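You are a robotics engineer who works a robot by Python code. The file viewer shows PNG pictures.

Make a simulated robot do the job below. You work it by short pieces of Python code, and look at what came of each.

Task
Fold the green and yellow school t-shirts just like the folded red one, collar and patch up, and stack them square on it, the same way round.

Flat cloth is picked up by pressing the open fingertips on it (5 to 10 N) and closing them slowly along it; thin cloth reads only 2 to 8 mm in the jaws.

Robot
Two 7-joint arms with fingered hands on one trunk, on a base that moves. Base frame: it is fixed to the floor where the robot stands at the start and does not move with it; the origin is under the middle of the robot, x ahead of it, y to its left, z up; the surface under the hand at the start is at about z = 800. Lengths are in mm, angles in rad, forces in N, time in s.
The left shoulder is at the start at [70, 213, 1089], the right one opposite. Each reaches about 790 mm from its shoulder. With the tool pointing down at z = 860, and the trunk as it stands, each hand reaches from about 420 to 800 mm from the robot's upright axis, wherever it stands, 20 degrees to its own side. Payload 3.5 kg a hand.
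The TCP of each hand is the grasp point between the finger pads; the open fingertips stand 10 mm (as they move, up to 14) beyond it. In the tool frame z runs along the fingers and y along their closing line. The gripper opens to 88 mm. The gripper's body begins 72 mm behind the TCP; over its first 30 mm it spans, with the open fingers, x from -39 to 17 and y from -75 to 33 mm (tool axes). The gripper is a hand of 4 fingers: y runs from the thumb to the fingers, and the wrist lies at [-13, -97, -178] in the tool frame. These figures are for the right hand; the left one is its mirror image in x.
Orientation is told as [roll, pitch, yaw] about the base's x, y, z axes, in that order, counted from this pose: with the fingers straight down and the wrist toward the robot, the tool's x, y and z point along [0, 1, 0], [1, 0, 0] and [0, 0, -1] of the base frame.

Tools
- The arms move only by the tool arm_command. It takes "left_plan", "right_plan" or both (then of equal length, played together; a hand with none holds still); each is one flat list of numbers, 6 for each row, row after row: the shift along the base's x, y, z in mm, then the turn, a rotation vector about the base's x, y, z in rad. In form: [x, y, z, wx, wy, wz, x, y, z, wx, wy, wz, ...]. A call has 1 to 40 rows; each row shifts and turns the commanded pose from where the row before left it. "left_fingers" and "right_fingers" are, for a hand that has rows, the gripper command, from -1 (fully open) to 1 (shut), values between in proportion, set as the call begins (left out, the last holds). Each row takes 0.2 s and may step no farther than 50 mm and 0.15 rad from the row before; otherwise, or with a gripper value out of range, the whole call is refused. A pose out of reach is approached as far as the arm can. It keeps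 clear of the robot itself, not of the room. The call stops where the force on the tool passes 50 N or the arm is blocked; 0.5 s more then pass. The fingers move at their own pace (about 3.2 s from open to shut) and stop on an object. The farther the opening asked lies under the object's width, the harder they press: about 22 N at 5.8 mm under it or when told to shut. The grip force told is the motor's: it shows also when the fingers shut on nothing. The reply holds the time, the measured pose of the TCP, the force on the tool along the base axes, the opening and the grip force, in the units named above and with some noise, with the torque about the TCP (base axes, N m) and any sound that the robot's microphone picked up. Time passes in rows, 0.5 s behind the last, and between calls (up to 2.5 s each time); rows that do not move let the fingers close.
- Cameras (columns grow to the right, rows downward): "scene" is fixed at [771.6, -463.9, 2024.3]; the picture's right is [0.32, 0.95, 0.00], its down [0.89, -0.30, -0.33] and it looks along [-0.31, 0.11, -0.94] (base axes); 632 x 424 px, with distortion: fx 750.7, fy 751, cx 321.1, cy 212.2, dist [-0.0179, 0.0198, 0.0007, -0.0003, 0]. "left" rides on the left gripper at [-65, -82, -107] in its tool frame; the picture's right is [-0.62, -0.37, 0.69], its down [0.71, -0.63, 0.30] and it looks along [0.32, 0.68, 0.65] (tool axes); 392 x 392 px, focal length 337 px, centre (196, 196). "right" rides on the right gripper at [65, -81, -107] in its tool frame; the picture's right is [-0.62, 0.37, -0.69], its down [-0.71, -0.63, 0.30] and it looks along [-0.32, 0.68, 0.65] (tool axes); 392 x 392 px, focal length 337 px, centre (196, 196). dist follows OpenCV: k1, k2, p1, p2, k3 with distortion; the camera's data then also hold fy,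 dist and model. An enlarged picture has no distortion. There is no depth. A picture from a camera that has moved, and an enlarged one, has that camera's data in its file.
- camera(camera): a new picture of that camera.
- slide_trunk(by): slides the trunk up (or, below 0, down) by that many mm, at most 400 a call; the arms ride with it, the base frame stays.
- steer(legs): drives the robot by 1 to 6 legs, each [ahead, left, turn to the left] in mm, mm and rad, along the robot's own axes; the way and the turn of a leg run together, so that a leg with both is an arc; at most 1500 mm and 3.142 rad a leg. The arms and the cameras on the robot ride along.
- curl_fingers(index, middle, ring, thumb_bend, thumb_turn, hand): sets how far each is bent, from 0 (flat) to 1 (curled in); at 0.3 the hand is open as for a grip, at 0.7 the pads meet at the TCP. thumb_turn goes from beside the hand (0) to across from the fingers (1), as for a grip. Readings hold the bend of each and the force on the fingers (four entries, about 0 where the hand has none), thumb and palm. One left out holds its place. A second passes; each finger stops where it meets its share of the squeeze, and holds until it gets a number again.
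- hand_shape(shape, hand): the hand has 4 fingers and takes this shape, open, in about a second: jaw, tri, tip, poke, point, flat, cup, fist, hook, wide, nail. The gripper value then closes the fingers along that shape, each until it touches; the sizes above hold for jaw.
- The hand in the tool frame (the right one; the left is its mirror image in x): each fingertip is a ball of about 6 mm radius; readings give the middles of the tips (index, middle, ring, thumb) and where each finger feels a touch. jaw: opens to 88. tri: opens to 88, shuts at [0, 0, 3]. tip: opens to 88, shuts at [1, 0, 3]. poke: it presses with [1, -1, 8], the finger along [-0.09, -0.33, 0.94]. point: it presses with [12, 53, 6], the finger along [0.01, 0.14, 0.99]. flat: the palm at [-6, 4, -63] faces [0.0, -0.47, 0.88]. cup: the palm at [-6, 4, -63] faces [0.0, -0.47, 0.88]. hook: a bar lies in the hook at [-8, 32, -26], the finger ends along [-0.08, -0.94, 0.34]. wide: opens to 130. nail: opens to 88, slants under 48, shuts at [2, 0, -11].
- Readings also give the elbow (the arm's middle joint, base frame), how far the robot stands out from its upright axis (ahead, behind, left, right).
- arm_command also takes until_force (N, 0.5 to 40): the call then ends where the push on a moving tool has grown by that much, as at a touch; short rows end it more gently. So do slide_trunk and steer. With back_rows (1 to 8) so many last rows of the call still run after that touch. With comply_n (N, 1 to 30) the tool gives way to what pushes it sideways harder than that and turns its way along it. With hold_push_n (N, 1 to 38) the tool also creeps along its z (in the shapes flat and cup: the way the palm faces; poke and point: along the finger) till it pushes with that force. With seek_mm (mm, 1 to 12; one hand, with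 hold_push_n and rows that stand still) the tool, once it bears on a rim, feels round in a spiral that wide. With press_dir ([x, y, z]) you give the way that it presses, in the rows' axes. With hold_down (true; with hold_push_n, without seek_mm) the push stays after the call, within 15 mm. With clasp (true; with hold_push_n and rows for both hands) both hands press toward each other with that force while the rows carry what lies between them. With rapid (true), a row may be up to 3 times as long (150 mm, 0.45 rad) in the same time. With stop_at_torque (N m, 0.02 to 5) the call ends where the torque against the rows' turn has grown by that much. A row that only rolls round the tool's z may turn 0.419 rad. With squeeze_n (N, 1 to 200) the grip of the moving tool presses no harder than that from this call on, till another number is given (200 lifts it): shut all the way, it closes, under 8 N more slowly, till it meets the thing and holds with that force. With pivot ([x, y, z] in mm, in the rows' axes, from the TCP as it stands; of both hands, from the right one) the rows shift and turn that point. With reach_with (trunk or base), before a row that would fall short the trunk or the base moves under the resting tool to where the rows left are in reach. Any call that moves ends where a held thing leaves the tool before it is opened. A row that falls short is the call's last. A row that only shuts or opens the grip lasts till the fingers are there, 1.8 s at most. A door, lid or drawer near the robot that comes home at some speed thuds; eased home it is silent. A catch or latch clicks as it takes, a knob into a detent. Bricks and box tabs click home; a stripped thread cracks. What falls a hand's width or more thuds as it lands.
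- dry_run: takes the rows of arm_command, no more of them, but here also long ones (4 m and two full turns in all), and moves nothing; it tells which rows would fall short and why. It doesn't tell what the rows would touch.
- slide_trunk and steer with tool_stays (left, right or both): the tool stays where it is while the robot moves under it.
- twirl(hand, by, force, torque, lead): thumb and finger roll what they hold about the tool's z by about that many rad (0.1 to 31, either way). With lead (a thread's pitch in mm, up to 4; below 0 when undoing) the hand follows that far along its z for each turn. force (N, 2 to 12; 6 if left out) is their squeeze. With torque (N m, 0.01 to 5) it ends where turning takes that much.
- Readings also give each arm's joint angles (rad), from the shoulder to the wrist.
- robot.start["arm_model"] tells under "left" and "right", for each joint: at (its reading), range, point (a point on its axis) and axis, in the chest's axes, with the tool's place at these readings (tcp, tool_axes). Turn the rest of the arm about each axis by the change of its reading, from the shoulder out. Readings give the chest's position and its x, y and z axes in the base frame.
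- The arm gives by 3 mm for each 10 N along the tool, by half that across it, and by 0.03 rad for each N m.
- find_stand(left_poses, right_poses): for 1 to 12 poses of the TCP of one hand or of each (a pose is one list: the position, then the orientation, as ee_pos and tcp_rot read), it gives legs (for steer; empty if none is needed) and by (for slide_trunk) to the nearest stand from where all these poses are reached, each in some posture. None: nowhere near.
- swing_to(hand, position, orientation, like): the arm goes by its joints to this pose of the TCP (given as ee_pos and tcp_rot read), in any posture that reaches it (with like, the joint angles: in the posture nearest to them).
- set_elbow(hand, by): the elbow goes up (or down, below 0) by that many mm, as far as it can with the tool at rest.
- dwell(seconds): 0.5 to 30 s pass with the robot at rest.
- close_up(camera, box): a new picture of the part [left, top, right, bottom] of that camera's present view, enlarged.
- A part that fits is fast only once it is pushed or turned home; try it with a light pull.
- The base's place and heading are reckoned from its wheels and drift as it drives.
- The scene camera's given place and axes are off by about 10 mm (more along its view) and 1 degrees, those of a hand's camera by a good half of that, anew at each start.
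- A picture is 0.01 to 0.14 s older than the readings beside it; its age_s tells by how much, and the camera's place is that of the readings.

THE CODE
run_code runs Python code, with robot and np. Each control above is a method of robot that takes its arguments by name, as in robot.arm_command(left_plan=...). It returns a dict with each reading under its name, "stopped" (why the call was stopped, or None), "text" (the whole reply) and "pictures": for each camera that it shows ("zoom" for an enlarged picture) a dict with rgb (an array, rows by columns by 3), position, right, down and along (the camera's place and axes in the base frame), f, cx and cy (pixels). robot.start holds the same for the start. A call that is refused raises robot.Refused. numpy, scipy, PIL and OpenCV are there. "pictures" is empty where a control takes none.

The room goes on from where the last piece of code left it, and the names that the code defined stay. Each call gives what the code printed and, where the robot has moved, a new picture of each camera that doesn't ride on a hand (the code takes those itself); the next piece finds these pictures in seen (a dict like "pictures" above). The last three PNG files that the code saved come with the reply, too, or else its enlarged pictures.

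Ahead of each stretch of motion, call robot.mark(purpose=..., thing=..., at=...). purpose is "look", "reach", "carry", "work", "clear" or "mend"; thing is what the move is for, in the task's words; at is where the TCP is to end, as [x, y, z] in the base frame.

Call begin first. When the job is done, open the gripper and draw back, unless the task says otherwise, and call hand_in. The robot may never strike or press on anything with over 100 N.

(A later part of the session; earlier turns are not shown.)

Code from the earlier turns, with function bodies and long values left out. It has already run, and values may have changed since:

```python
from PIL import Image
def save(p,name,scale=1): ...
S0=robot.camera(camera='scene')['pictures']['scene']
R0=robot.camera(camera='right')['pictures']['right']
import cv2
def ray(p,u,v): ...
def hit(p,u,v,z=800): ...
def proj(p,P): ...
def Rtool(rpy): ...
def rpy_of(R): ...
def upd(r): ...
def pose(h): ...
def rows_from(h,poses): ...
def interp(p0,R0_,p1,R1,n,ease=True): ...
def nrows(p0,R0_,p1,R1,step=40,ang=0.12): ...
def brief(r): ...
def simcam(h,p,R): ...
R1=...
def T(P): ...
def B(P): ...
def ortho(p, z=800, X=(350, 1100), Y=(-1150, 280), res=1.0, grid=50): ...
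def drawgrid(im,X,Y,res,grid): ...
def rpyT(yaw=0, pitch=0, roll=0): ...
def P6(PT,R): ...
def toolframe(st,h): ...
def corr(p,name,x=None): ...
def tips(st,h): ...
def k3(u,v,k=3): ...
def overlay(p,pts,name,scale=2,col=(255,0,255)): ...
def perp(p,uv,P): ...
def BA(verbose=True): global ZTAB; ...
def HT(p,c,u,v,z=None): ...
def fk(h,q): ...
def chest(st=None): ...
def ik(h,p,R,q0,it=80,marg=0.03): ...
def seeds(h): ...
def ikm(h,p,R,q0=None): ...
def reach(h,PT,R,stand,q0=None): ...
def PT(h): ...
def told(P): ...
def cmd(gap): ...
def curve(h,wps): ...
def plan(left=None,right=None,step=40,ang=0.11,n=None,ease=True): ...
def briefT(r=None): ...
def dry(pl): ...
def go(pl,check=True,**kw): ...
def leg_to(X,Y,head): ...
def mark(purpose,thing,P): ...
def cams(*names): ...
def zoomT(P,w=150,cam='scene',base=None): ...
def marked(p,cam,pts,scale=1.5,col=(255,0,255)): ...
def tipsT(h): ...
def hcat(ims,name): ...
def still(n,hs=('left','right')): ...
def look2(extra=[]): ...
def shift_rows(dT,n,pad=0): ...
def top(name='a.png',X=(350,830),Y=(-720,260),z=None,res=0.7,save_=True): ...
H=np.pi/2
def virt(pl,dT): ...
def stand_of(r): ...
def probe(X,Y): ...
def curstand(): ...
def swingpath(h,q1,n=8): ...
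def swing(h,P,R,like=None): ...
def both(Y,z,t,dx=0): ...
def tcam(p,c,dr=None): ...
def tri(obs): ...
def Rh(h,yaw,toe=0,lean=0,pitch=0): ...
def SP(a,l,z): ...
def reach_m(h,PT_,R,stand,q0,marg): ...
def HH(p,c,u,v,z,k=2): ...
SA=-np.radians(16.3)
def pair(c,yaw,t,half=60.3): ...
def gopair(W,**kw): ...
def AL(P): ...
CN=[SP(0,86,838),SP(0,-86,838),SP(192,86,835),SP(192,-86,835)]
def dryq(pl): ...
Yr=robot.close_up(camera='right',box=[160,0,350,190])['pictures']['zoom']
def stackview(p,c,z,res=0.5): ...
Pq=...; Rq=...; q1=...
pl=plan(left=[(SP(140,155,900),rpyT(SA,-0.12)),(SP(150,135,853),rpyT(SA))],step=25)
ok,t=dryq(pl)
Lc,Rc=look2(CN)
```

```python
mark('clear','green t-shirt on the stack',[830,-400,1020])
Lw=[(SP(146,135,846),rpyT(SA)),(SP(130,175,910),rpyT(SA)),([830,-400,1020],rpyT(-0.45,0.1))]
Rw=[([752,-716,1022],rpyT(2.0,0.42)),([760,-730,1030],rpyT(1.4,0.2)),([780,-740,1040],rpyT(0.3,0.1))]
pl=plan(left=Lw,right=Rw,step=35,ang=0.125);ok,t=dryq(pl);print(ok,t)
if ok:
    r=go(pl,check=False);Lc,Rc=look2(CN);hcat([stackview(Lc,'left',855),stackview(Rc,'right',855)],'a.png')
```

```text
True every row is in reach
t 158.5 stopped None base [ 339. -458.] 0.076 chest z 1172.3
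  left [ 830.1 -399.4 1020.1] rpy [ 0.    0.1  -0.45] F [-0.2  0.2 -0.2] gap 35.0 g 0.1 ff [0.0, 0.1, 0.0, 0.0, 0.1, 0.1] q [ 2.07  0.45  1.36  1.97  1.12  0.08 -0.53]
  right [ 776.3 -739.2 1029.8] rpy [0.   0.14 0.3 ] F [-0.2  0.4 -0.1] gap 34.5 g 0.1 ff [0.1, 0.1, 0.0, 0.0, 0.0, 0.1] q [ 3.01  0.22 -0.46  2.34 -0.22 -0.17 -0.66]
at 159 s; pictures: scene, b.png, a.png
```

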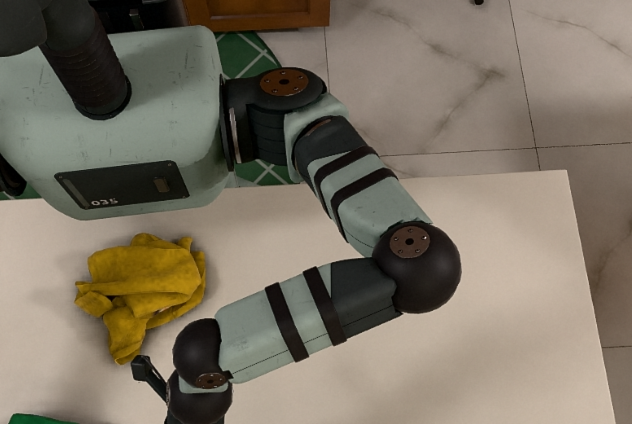

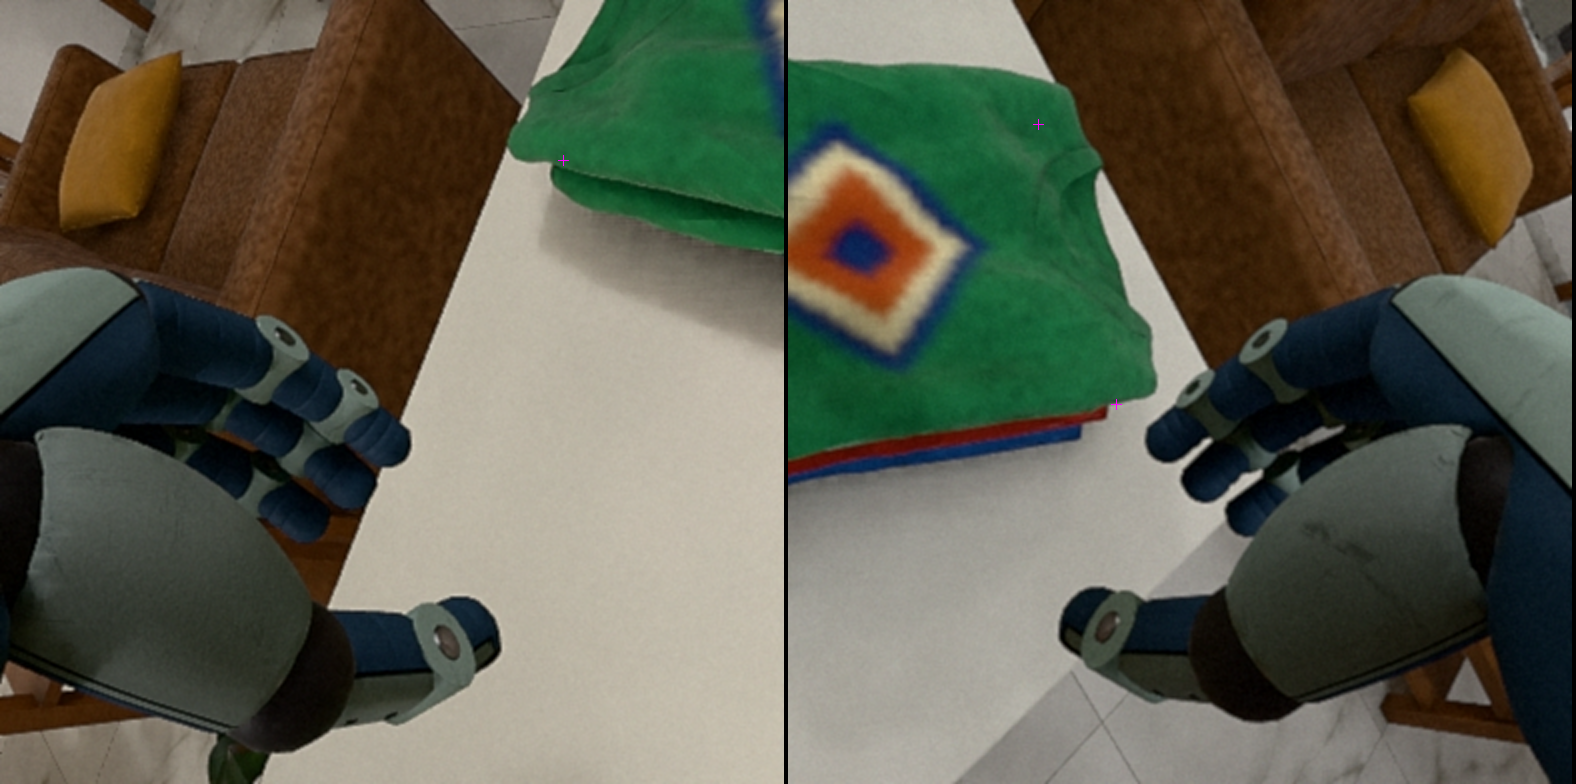

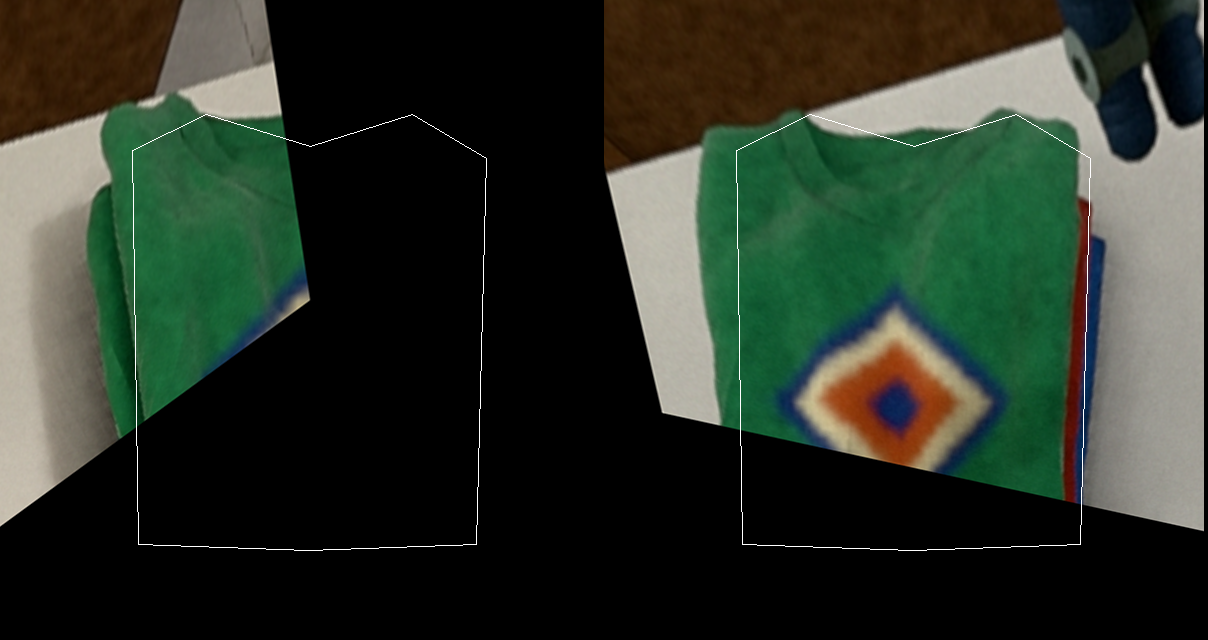

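```python
def enh(rgb,g=0.6):
    a=rgb.astype(np.float32)/255;y=a[...,:2].mean(2)
    lab=cv2.cvtColor(rgb,cv2.COLOR_RGB2LAB);lab[...,0]=cv2.createCLAHE(2.5,(4,4)).apply(lab[...,0]);return cv2.cvtColor(lab,cv2.COLOR_LAB2RGB)
def mosaic(x0,y0,x1,y1,k=7,tile=(102,68)):
    # enlarged, undistorted scene view, stitched from close-ups; returns a picture dict
    out=dict(S0);out.pop('dist');out['fy']=out['f']=750.7*k;out['cx']=(321.1-x0)*k;out['cy']=(212.2-y0)*k
    Hh,Ww=int((y1-y0)*k),int((x1-x0)*k);img=np.zeros((Hh,Ww,3),np.float32);wt=np.zeros((Hh,Ww,1),np.float32)
    uu,vv=np.meshgrid(np.arange(Ww),np.arange(Hh));xn=(uu-out['cx'])/out['f'];yn=(vv-out['cy'])/out['f']
    nx=max(1,int(np.ceil((x1-x0+4-tile[0])/(tile[0]-12)))+1);ny=max(1,int(np.ceil((y1-y0+4-tile[1])/(tile[1]-12)))+1)
    for a in np.linspace(max(0,x0-2),min(632,x1+2)-tile[0],nx):
        for b in np.linspace(max(0,y0-2),min(424,y1+2)-tile[1],ny):
            z=robot.close_up(camera='scene',box=[int(a),int(b),int(a)+tile[0],int(b)+tile[1]])['pictures']['zoom']
            mu=(xn*z['f']+z['cx']).astype(np.float32);mv=(yn*z['f']+z['cy']).astype(np.float32)
            t=cv2.remap(z['rgb'],mu,mv,cv2.INTER_LINEAR).astype(np.float32)
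            w=np.clip(np.minimum(np.minimum(mu,630-mu),np.minimum(mv,419-mv)),0,30)[...,None]
            ov=(w[...,0]>0)&(wt[...,0]>0)
            if ov.sum()>500: t*=((img[ov]/wt[ov]).mean(0)/t[ov].mean(0))
            img+=t*w;wt+=w
    out['rgb']=np.clip(img/np.maximum(wt,1e-6),0,255).astype(np.uint8);return out
M0=mosaic(65,222,220,375)
Image.fromarray(enh(M0['rgb'])).save('a.png')
```

```text
at 159 s; pictures: a.png
```

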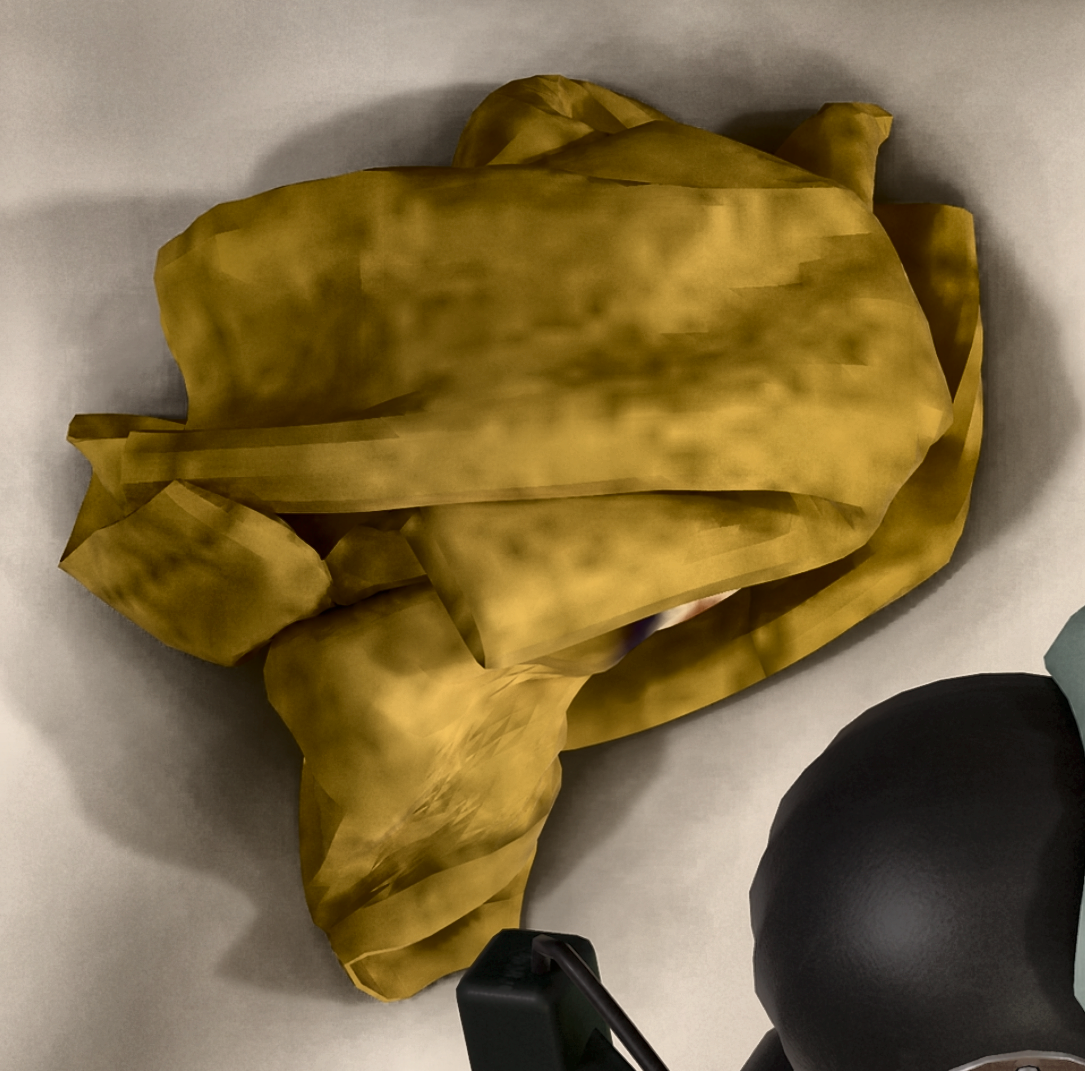

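```python
cM=corr(M0,'scene');cY=tcam(Yr,'right');cR0=tcam(R0,'right',[0,0,0]);cR1=tcam(R1,'right',[0,0,0])
def epi(p,uv,q,name,scale,zs=(805,820,835,850,865,880),crop=None):
    im=cv2.resize(enh(q['rgb']),None,fx=scale,fy=scale,interpolation=cv2.INTER_CUBIC)
    for j,u in enumerate(uv):
        for z in zs:
            x,y=proj(q,hit(p,*u,z))
            if np.isfinite(x):
                c=[(255,0,255),(0,255,255),(255,0,0),(0,0,255),(255,255,255),(0,255,0)][j%6];pt=(int((x+.5)*scale),int((y+.5)*scale))
                cv2.circle(im,pt,3,c,-1)
                if z in(zs[0],zs[-1]): cv2.putText(im,str(z),(pt[0]+4,pt[1]),0,0.45,c,1)
    if crop: im=im[int(crop[1]*scale):int(crop[3]*scale),int(crop[0]*scale):int(crop[2]*scale)]
    Image.fromarray(im).save(name)
pts=[(487,665),(158,258),(60,568),(72,418),(178,483),(950,425)]
epi(cM,pts,cY,'a.png',2.5);epi(cM,pts,cR1,'b.png',5,crop=(0,200,140,392));epi(cM,pts,cR0,'c.png',5,crop=(80,270,280,392))
for u in pts: print(T(hit(cM,*u,840)).round())
```

```text
[ 588. -505.  840.]
[ 487. -583.  840.]
[ 560. -602.  840.]
[ 525. -601.  840.]
[ 541. -576.  840.]
[ 539. -400.  840.]
at 159 s; pictures: a.png, b.png, c.png
```

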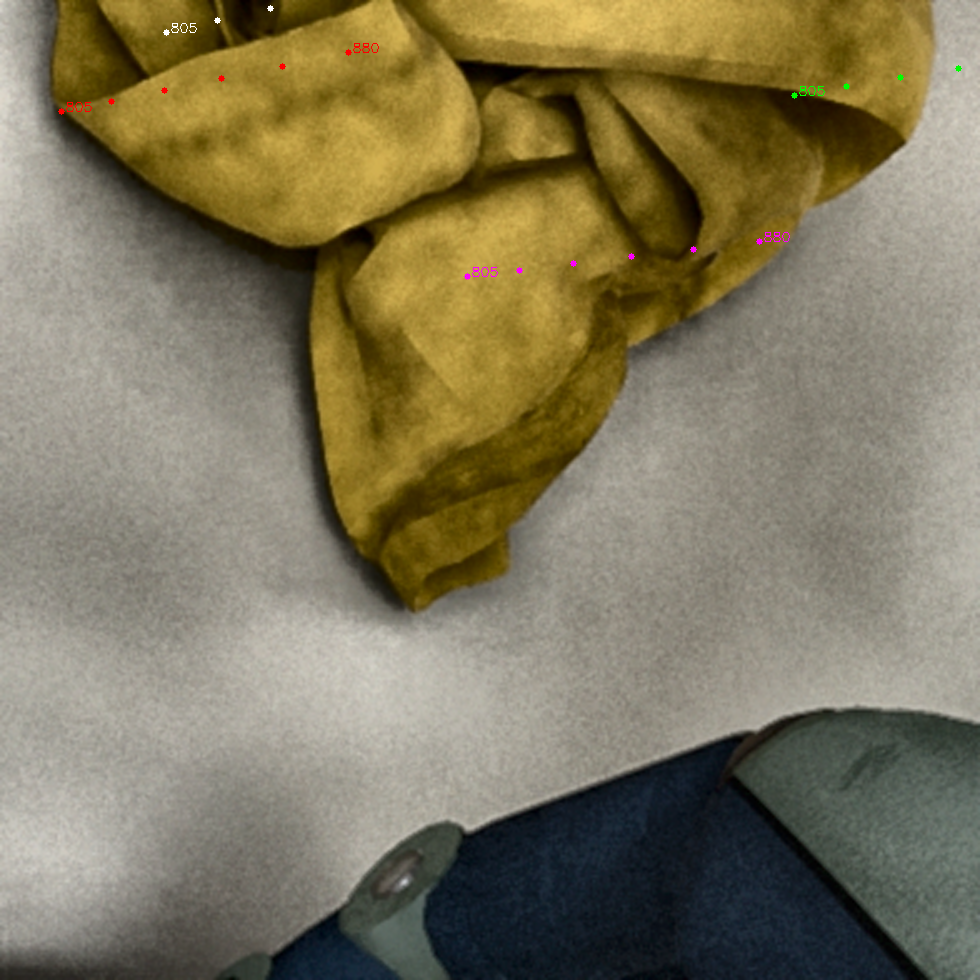

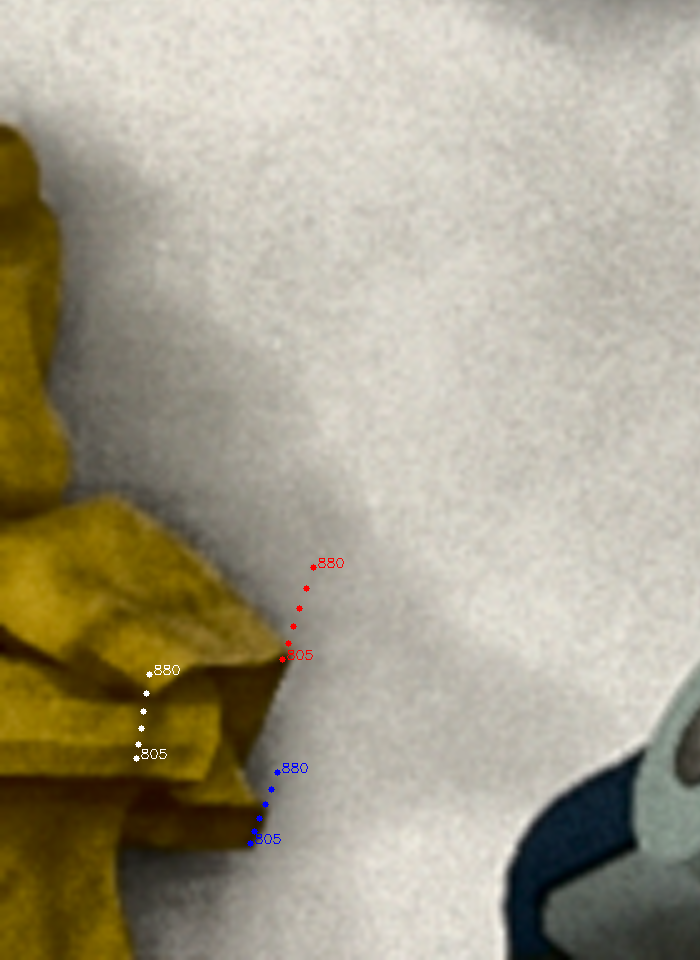

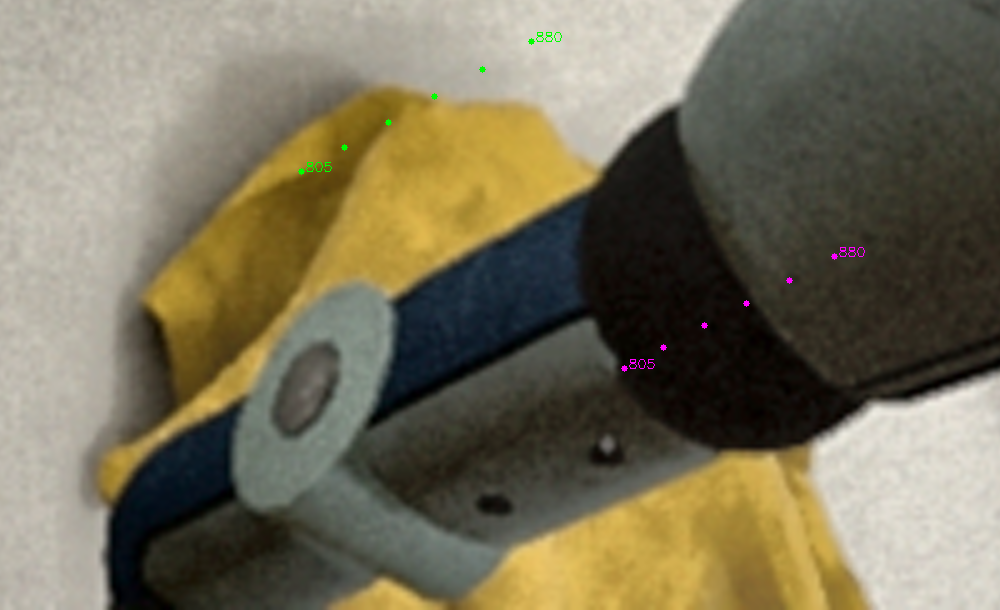

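```python
mark('reach','yellow t-shirt, hem corners',[593,-490,862])
r=upd(robot.steer(legs=[leg_to(130,-440,0)]));briefT(r)
pl=plan(left=[([600,-390,985],rpyT(-H,0.1))],right=[([560,-660,975],rpyT(H,0.1))],step=35,ang=0.125);ok,t=dryq(pl);print(ok,t)
if ok:
    r=go(pl,check=False);Lc,Rc=look2([[593,-500,862],[487,-583,840]])
```

```text
t 160.8 stopped None base [ 125. -435.] -0.01 chest z 1173.4
  left [ 618.3 -412.8 1020.7] rpy [-0.    0.1  -0.53] F [ 0.2 -0.4  0.3] gap 35.0 g 0.1 ff [0.1, 0.0, 0.1, 0.0, 0.1, 0.0] q [ 2.04  0.4   1.37  1.89  1.13  0.07 -0.56]
  right [ 542.4 -746.6 1041.5] rpy [-0.    0.1   0.22] F [ 0.  -0.1  0.5] gap 34.5 g 0.0 ff [0.0, 0.0, 0.0, 0.0, 0.0, 0.0] q [ 3.    0.27 -0.45  2.28 -0.2  -0.19 -0.68]
True every row is in reach
t 164.5 stopped None base [ 125. -435.] -0.01 chest z 1173.3
  left [ 600.7 -391.5  984.1] rpy [ 0.    0.1  -1.57] F [-0.2 -0.3 -0.1] gap 35.0 g 0.1 ff [0.0, 0.0, 0.0, 0.0, 0.0, 0.1] q [ 1.96  0.53  1.25  1.76  0.83 -0.43 -1.73]
  right [ 559.6 -661.7  974.3] rpy [0.   0.1  1.57] F [-0.4  0.1  0.4] gap 34.5 g 0.1 ff [0.0, 0.1, 0.0, 0.1, 0.0, 0.1] q [ 2.54  0.3  -0.23  1.95 -0.54 -0.66 -1.62]
at 164 s; pictures: scene, b.png
```

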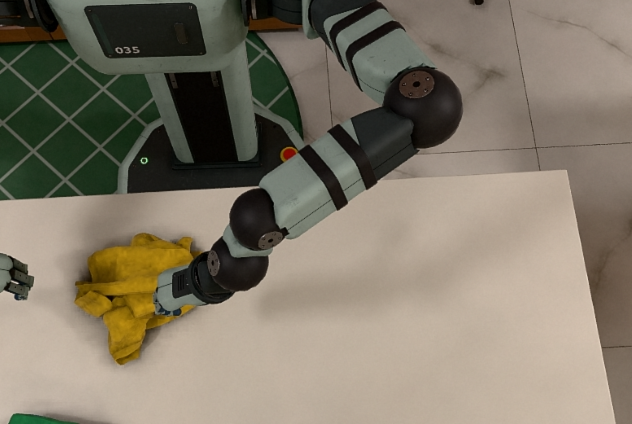

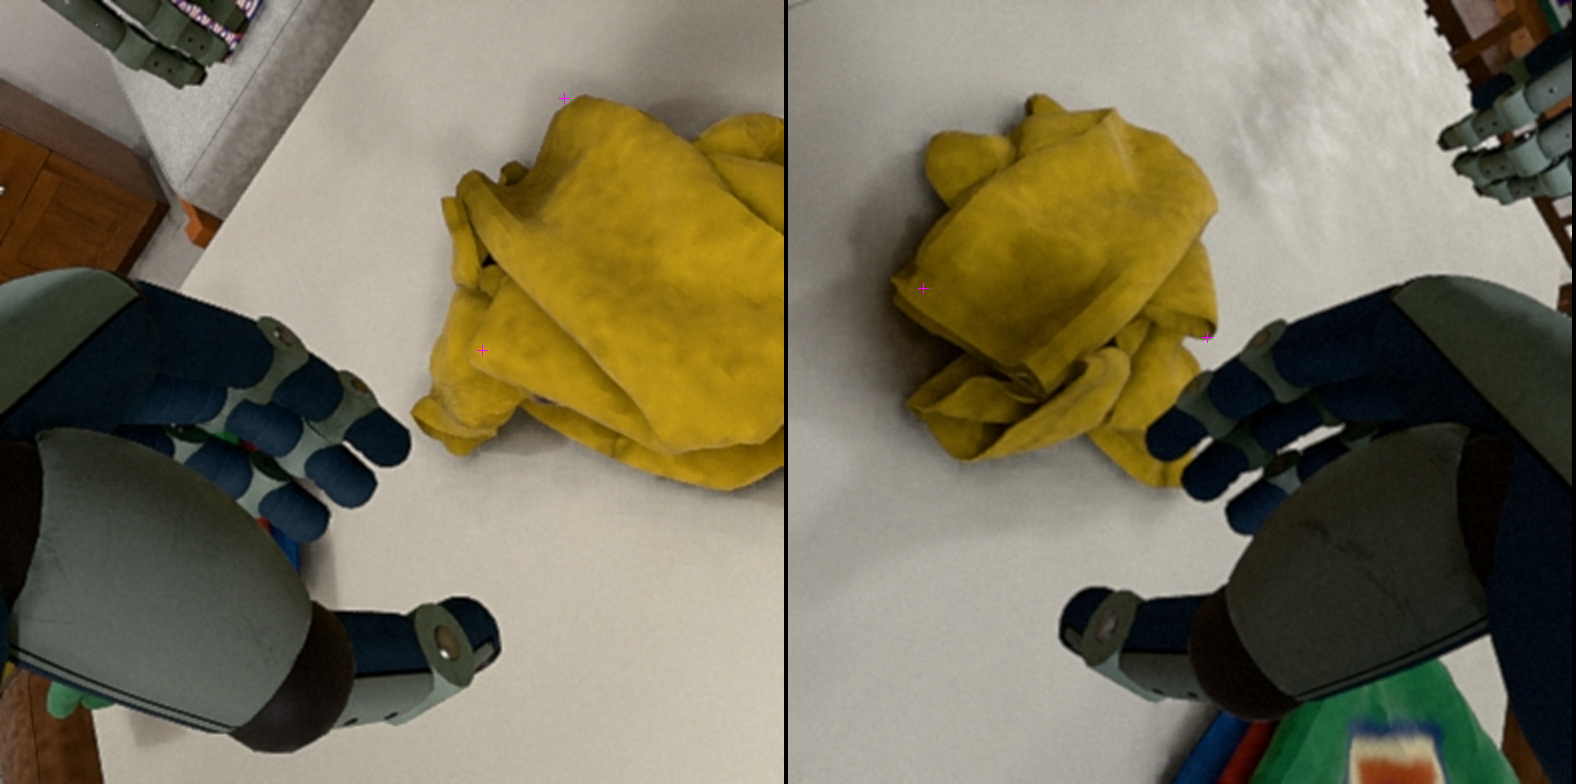

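```python
Ya=robot.close_up(camera='right',box=[45,115,155,235])['pictures']['zoom']
Yb=robot.close_up(camera='right',box=[120,110,230,230])['pictures']['zoom']
Yc=robot.close_up(camera='left',box=[200,35,350,215])['pictures']['zoom']
for p,n in((Ya,'a.png'),(Yb,'b.png'),(Yc,'c.png')):
    print(p['rgb'].shape);Image.fromarray(cv2.resize(enh(p['rgb']),None,fx=2.5,fy=2.5,interpolation=cv2.INTER_CUBIC)).save(n)
```

```text
(392, 392, 3)
(392, 392, 3)
(392, 392, 3)
at 164 s; pictures: a.png, b.png, c.png
```

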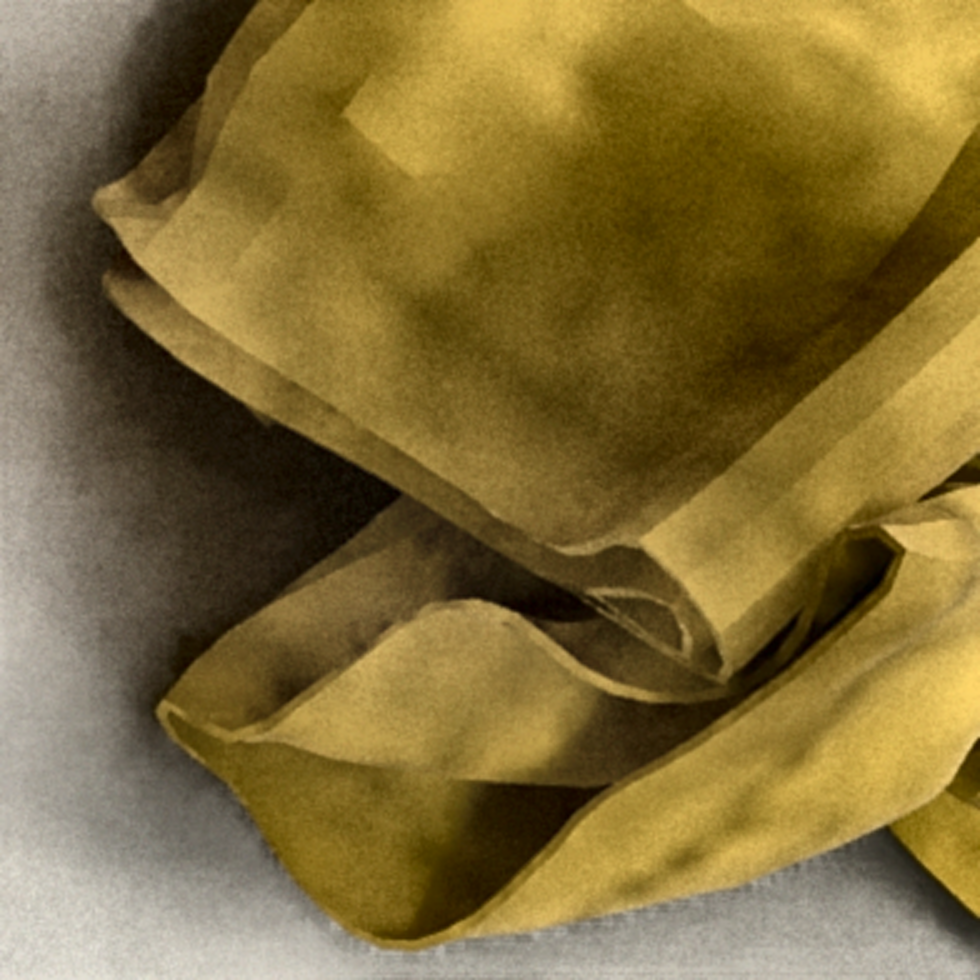

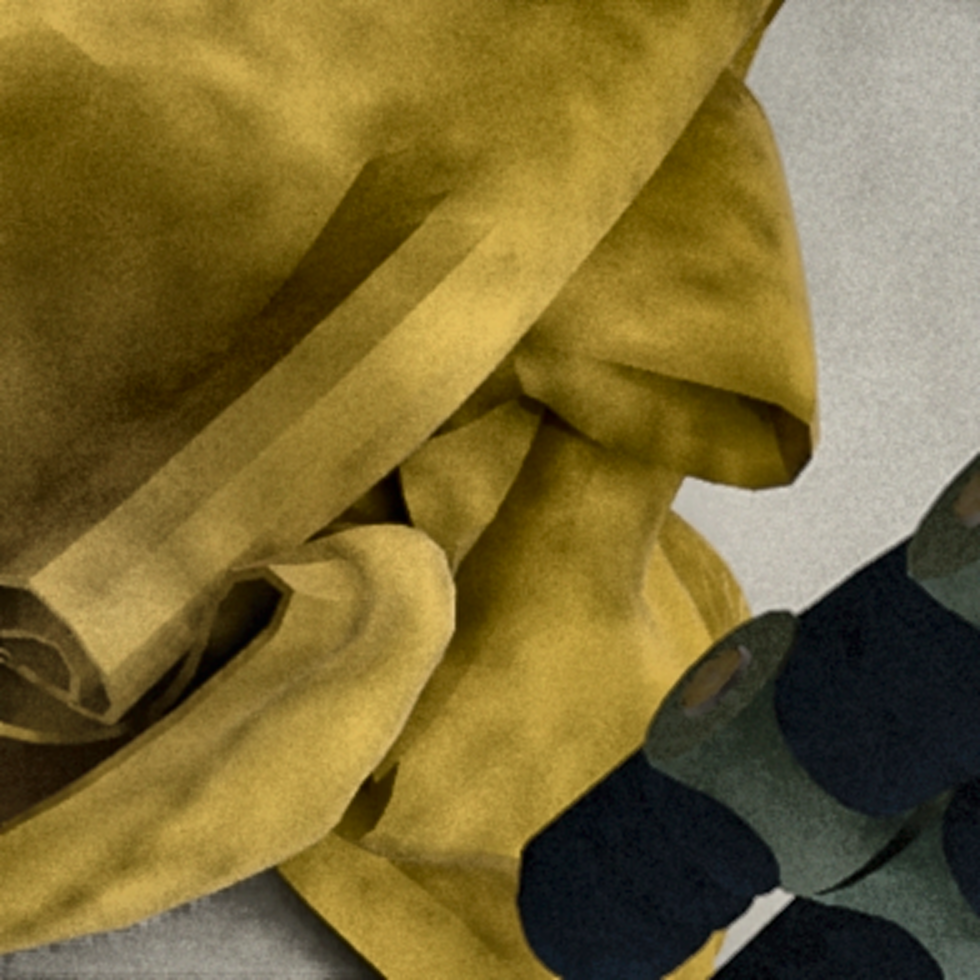

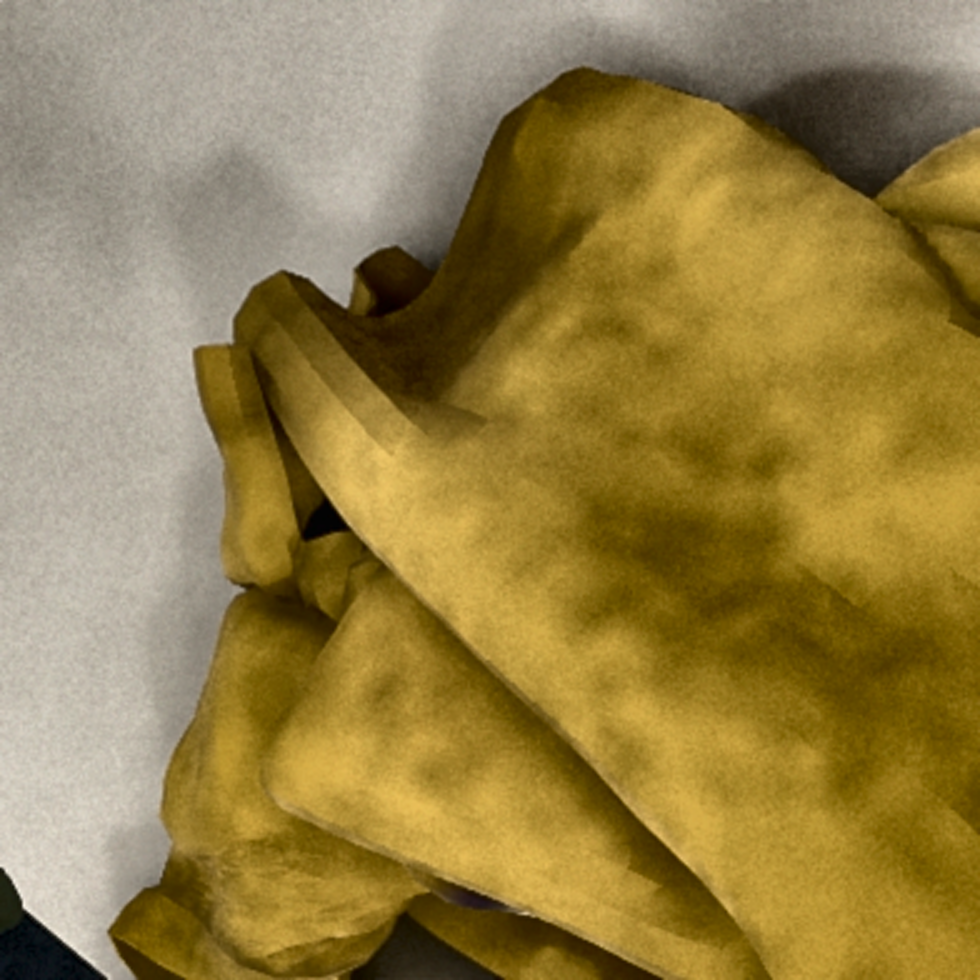

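```python
Yd=robot.close_up(camera='right',box=[45,112,105,172])['pictures']['zoom']
Ye=robot.close_up(camera='right',box=[95,160,155,220])['pictures']['zoom']
def avgzoom(cam,box,n=4):
    ps=[robot.close_up(camera=cam,box=box)['pictures']['zoom'] for _ in range(n)]
    p=dict(ps[0]);p['rgb']=np.mean([q['rgb'] for q in ps],0).astype(np.uint8);return p
Yd=avgzoom('right',[45,112,105,172]);Ye=avgzoom('right',[95,160,155,220])
for p,n in((Yd,'a.png'),(Ye,'b.png')):
    Image.fromarray(cv2.resize(enh(p['rgb']),None,fx=2.5,fy=2.5,interpolation=cv2.INTER_CUBIC)).save(n)
cA2=tcam(Ya,'right');cC2=tcam(Yc,'left')
print(tri([(cA2,k3(160,710,2.5)),(cM,(72,418))]),tri([(cA2,k3(400,945,2.5)),(cM,(60,568))]))
print(tri([(cA2,k3(640,545,2.5)),(cM,(130,433)),(cC2,k3(285,272,2.5))]))
print(tri([(cA2,k3(140,265,2.5)),(cM,(158,258)),(cC2,k3(520,105,2.5))]))
```

```text
(array([ 516.7, -610.5,  811.1]), [0.6, 0.6]) (array([ 552.1, -611.6,  810.4]), [0.1, 0.1])
(array([ 535.8, -583.1,  856.2]), [1.1, 2.2, 3.0])
(array([ 486.4, -586.7,  832.2]), [2.2, 2.0, 3.6])
at 164 s; pictures: a.png, b.png
```

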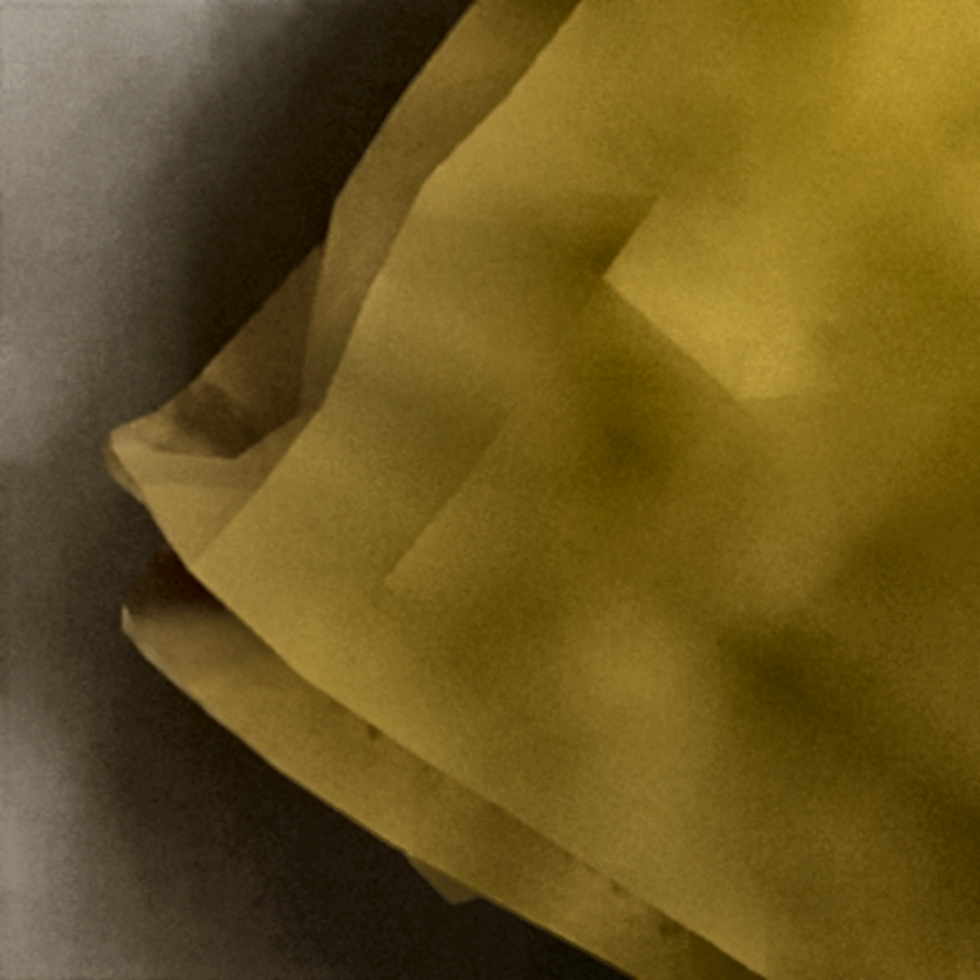

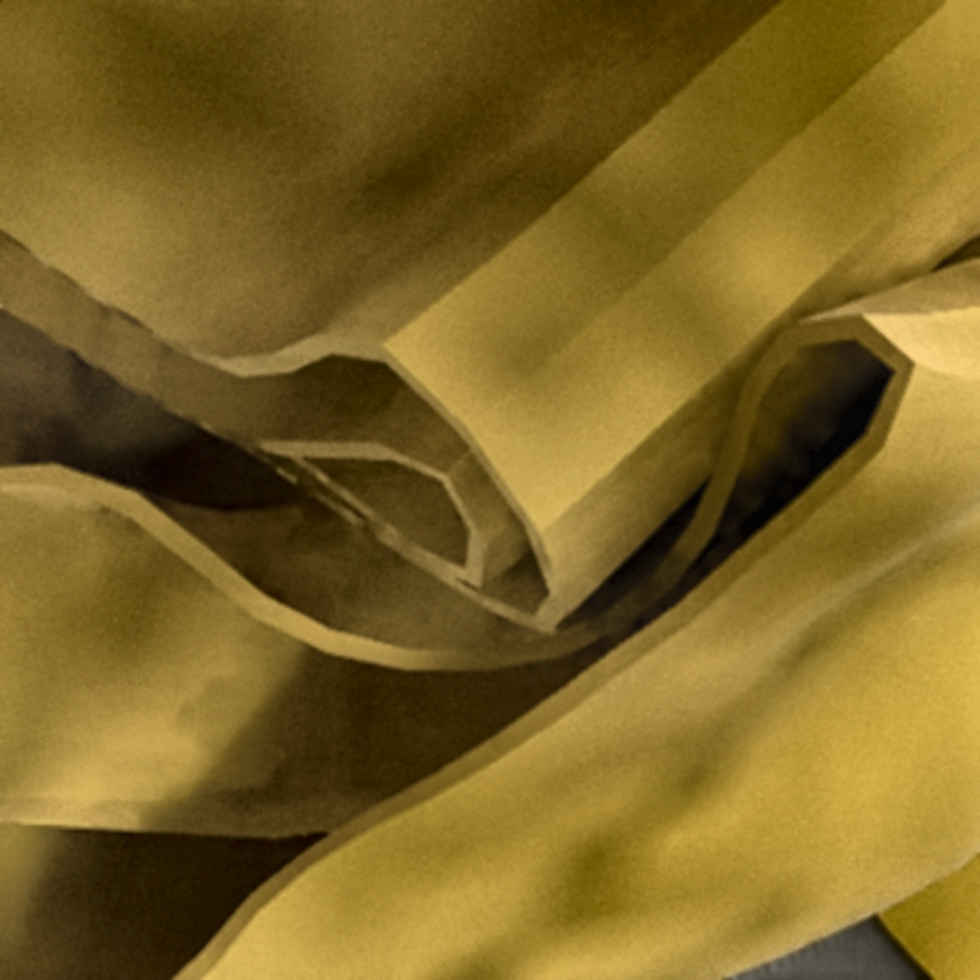

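```python
mark('reach','yellow t-shirt, upper sleeve cuff',[493,-572,824])
pl=plan(left=[([520,-520,930],rpyT(-H,0.03)),([493,-572,872],rpyT(-H))],right=[([565,-720,945],rpyT(H,0.05)),([560,-740,920],rpyT(H))],step=30);ok,t=dryq(pl);print(ok,t)
if ok:
    r=go(pl,check=False);Lc,Rc=look2([[486,-587,832],[536,-583,856],[517,-610,811],[552,-612,810]])
```

```text
True every row is in reach
t 167.5 stopped None base [ 125. -435.] -0.01 chest z 1174.4
  left [ 493.5 -571.8  872.5] rpy [-0.01  0.   -1.57] F [-0.1 -0.  -0.1] gap 35.0 g 0.0 ff [0.0, 0.0, 0.0, 0.0, 0.0, 0.0] q [ 1.62  0.09  1.26  1.78  0.63  0.09 -1.48]
  right [ 560.6 -740.   920.3] rpy [-0.    0.    1.57] F [-0.2  0.   0.4] gap 34.5 g 0.0 ff [0.1, 0.0, 0.0, 0.0, 0.1, 0.0] q [ 2.34  0.52 -0.33  1.73 -0.64 -0.77 -1.79]
at 168 s; pictures: scene, b.png
```

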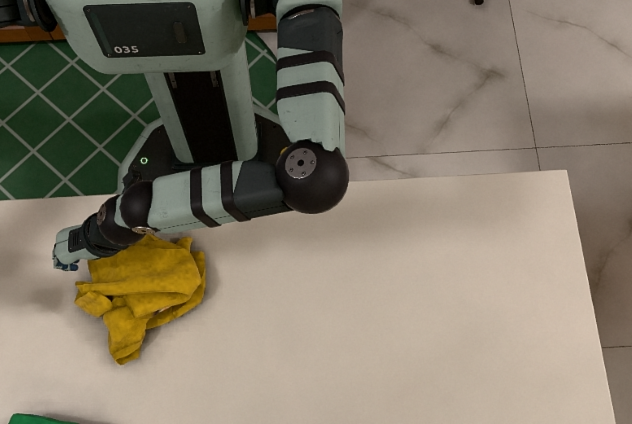

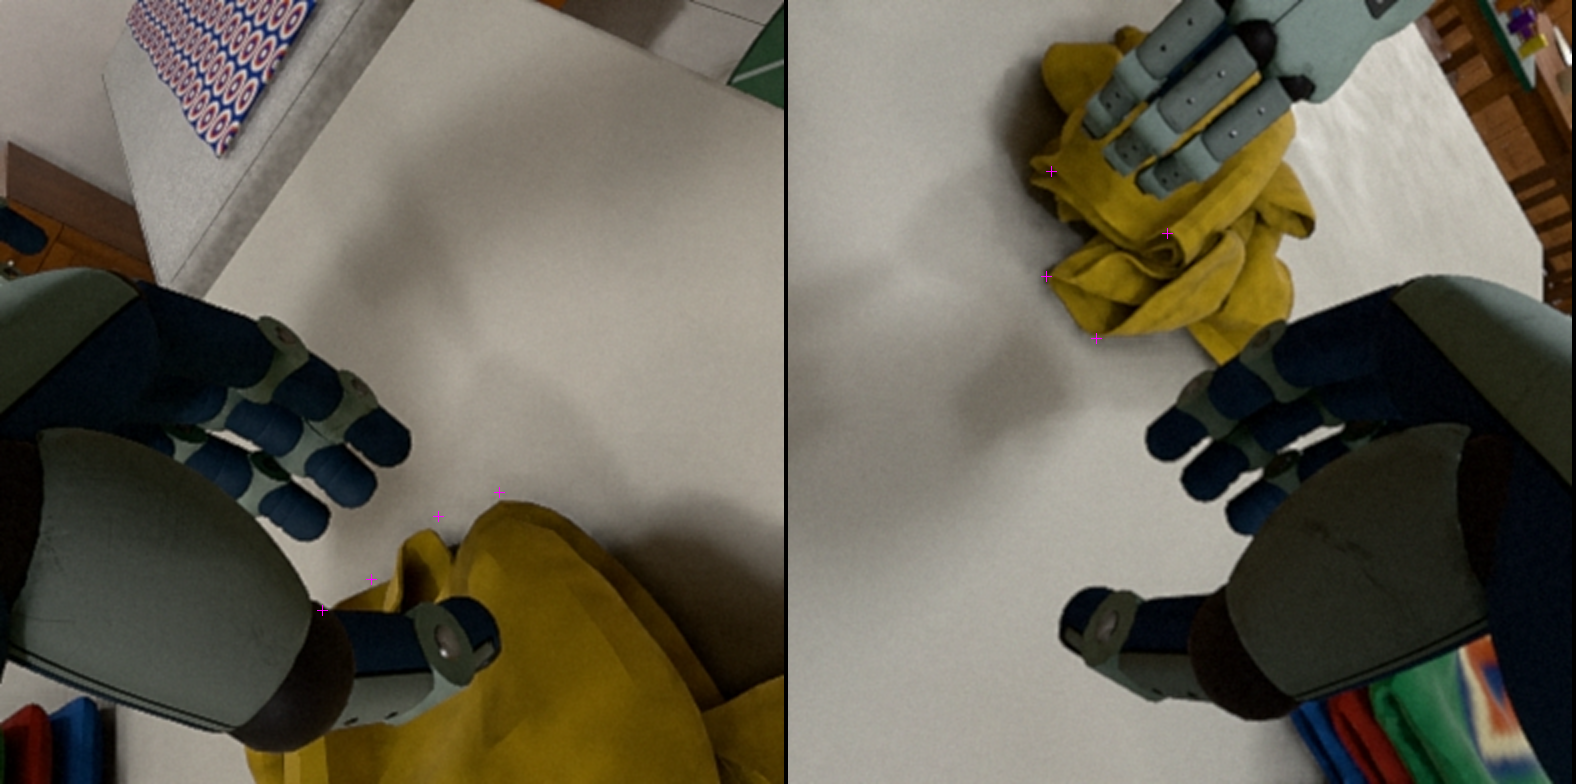

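```python
r=go(plan(left=[([492,-568,821],rpyT(-H))],step=10),check=False,until_force=4)
Lc,Rc=cams('left','right');hcat([marked(Lc,'left',[],2),marked(Rc,'right',[],2)],'c.png')
```

```text
t 170.0 stopped None base [ 125. -435.] -0.01 chest z 1171.5
  left [ 492.3 -568.2  821.9] rpy [ 0.01 -0.   -1.57] F [-0.2 -0.3  1.2] gap 35.0 g 0.0 ff [0.0, 0.0, 0.1, 0.0, 0.0, 0.0] q [ 1.52  0.08  1.18  1.73  0.55  0.14 -1.59]
  right [ 560.4 -739.6  920.1] rpy [-0.    0.    1.57] F [-0.1 -0.   0.3] gap 34.5 g 0.0 ff [0.1, 0.0, 0.0, 0.0, 0.1, 0.0] q [ 2.35  0.52 -0.34  1.74 -0.64 -0.77 -1.78]
at 170 s; pictures: scene, c.png
```

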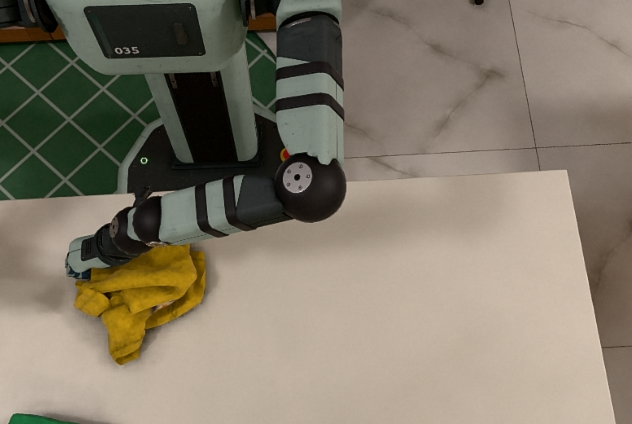

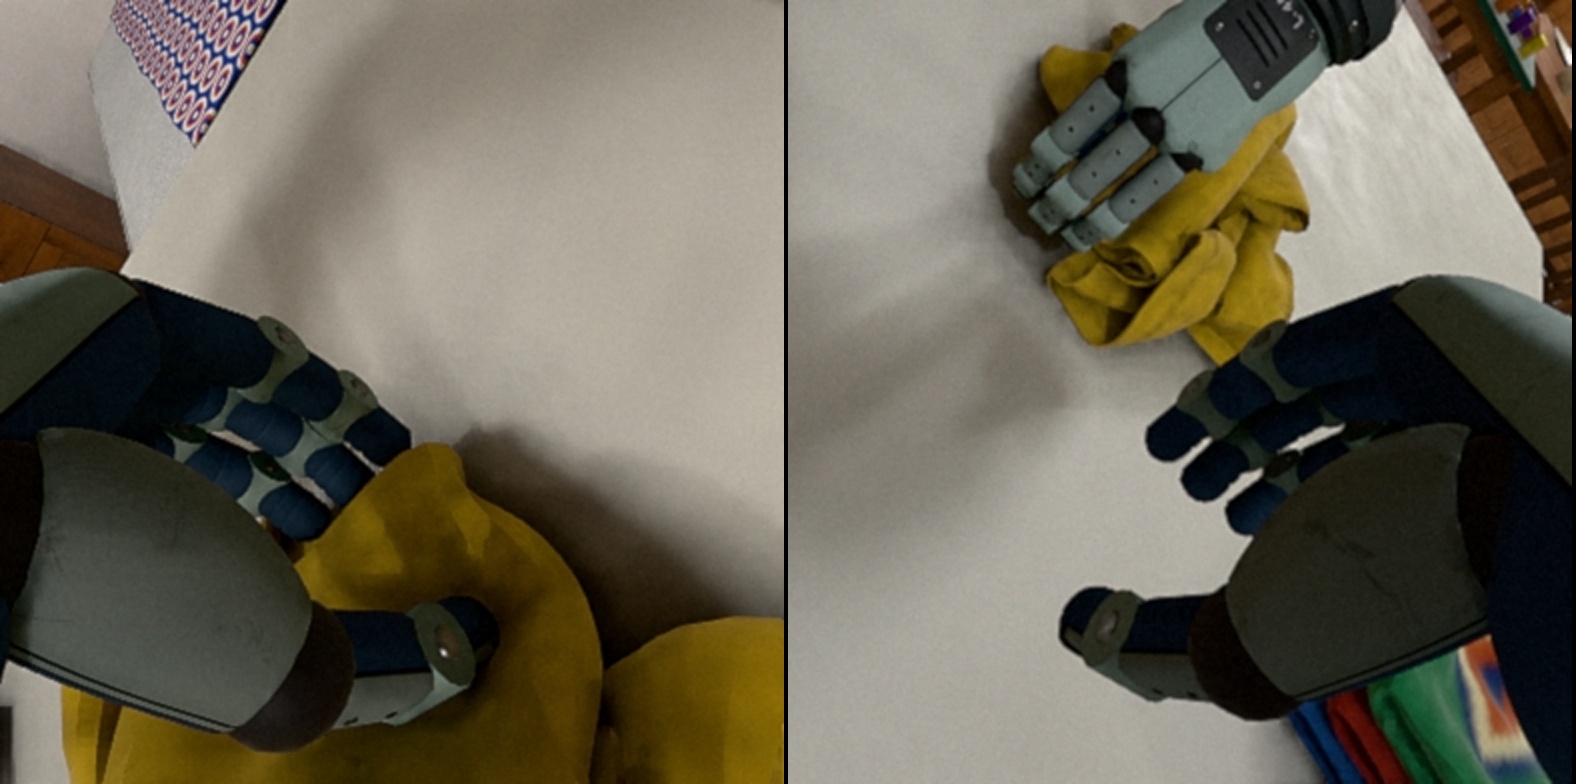

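```python
r=go(still(8,('left',)),check=False,left_fingers=1)
mark('work','yellow t-shirt, open it out',[520,-380,1000])
r=go(plan(left=[([494,-555,880],None),([505,-480,960],None),([520,-380,1000],None)],step=25))
Lc,Rc=look2();zz=zoomT([540,-500,850],260);save(zz,'a.png',1.6)
```

```text
t 173.8 stopped None base [ 125. -435.] -0.01 chest z 1171.5
  left [ 492.  -567.7  822. ] rpy [ 0.01 -0.   -1.57] F [-0.2 -0.3  1. ] gap 0.0 g 21.8 ff [0.0, 0.1, 0.0, 0.0, 0.1, 0.0] q [ 1.52  0.08  1.18  1.73  0.55  0.14 -1.59]
  right [ 560.4 -739.6  920.1] rpy [-0.    0.    1.57] F [-0.2  0.1  0.2] gap 34.5 g 0.1 ff [0.0, 0.0, 0.0, 0.0, 0.1, 0.0] q [ 2.35  0.52 -0.34  1.74 -0.64 -0.77 -1.78]
t 177.6 stopped None base [ 125. -435.] -0.01 chest z 1172.5
  left [ 520.3 -379.5  998.9] rpy [ 0.01  0.   -1.58] F [-0.2  0.2 -0.5] gap 0.0 g 21.3 ff [0.0, 0.1, 0.0, 0.0, 0.1, 0.1] q [ 1.98  0.76  1.33  2.15  0.78 -0.31 -1.58]
  right [ 560.4 -739.8  919.9] rpy [-0.    0.    1.57] F [-0.2  0.   0.4] gap 34.5 g 0.0 ff [0.0, 0.0, 0.1, 0.0, 0.1, 0.0] q [ 2.34  0.52 -0.34  1.73 -0.64 -0.77 -1.79]
at 178 s; pictures: scene, b.png, a.png
```

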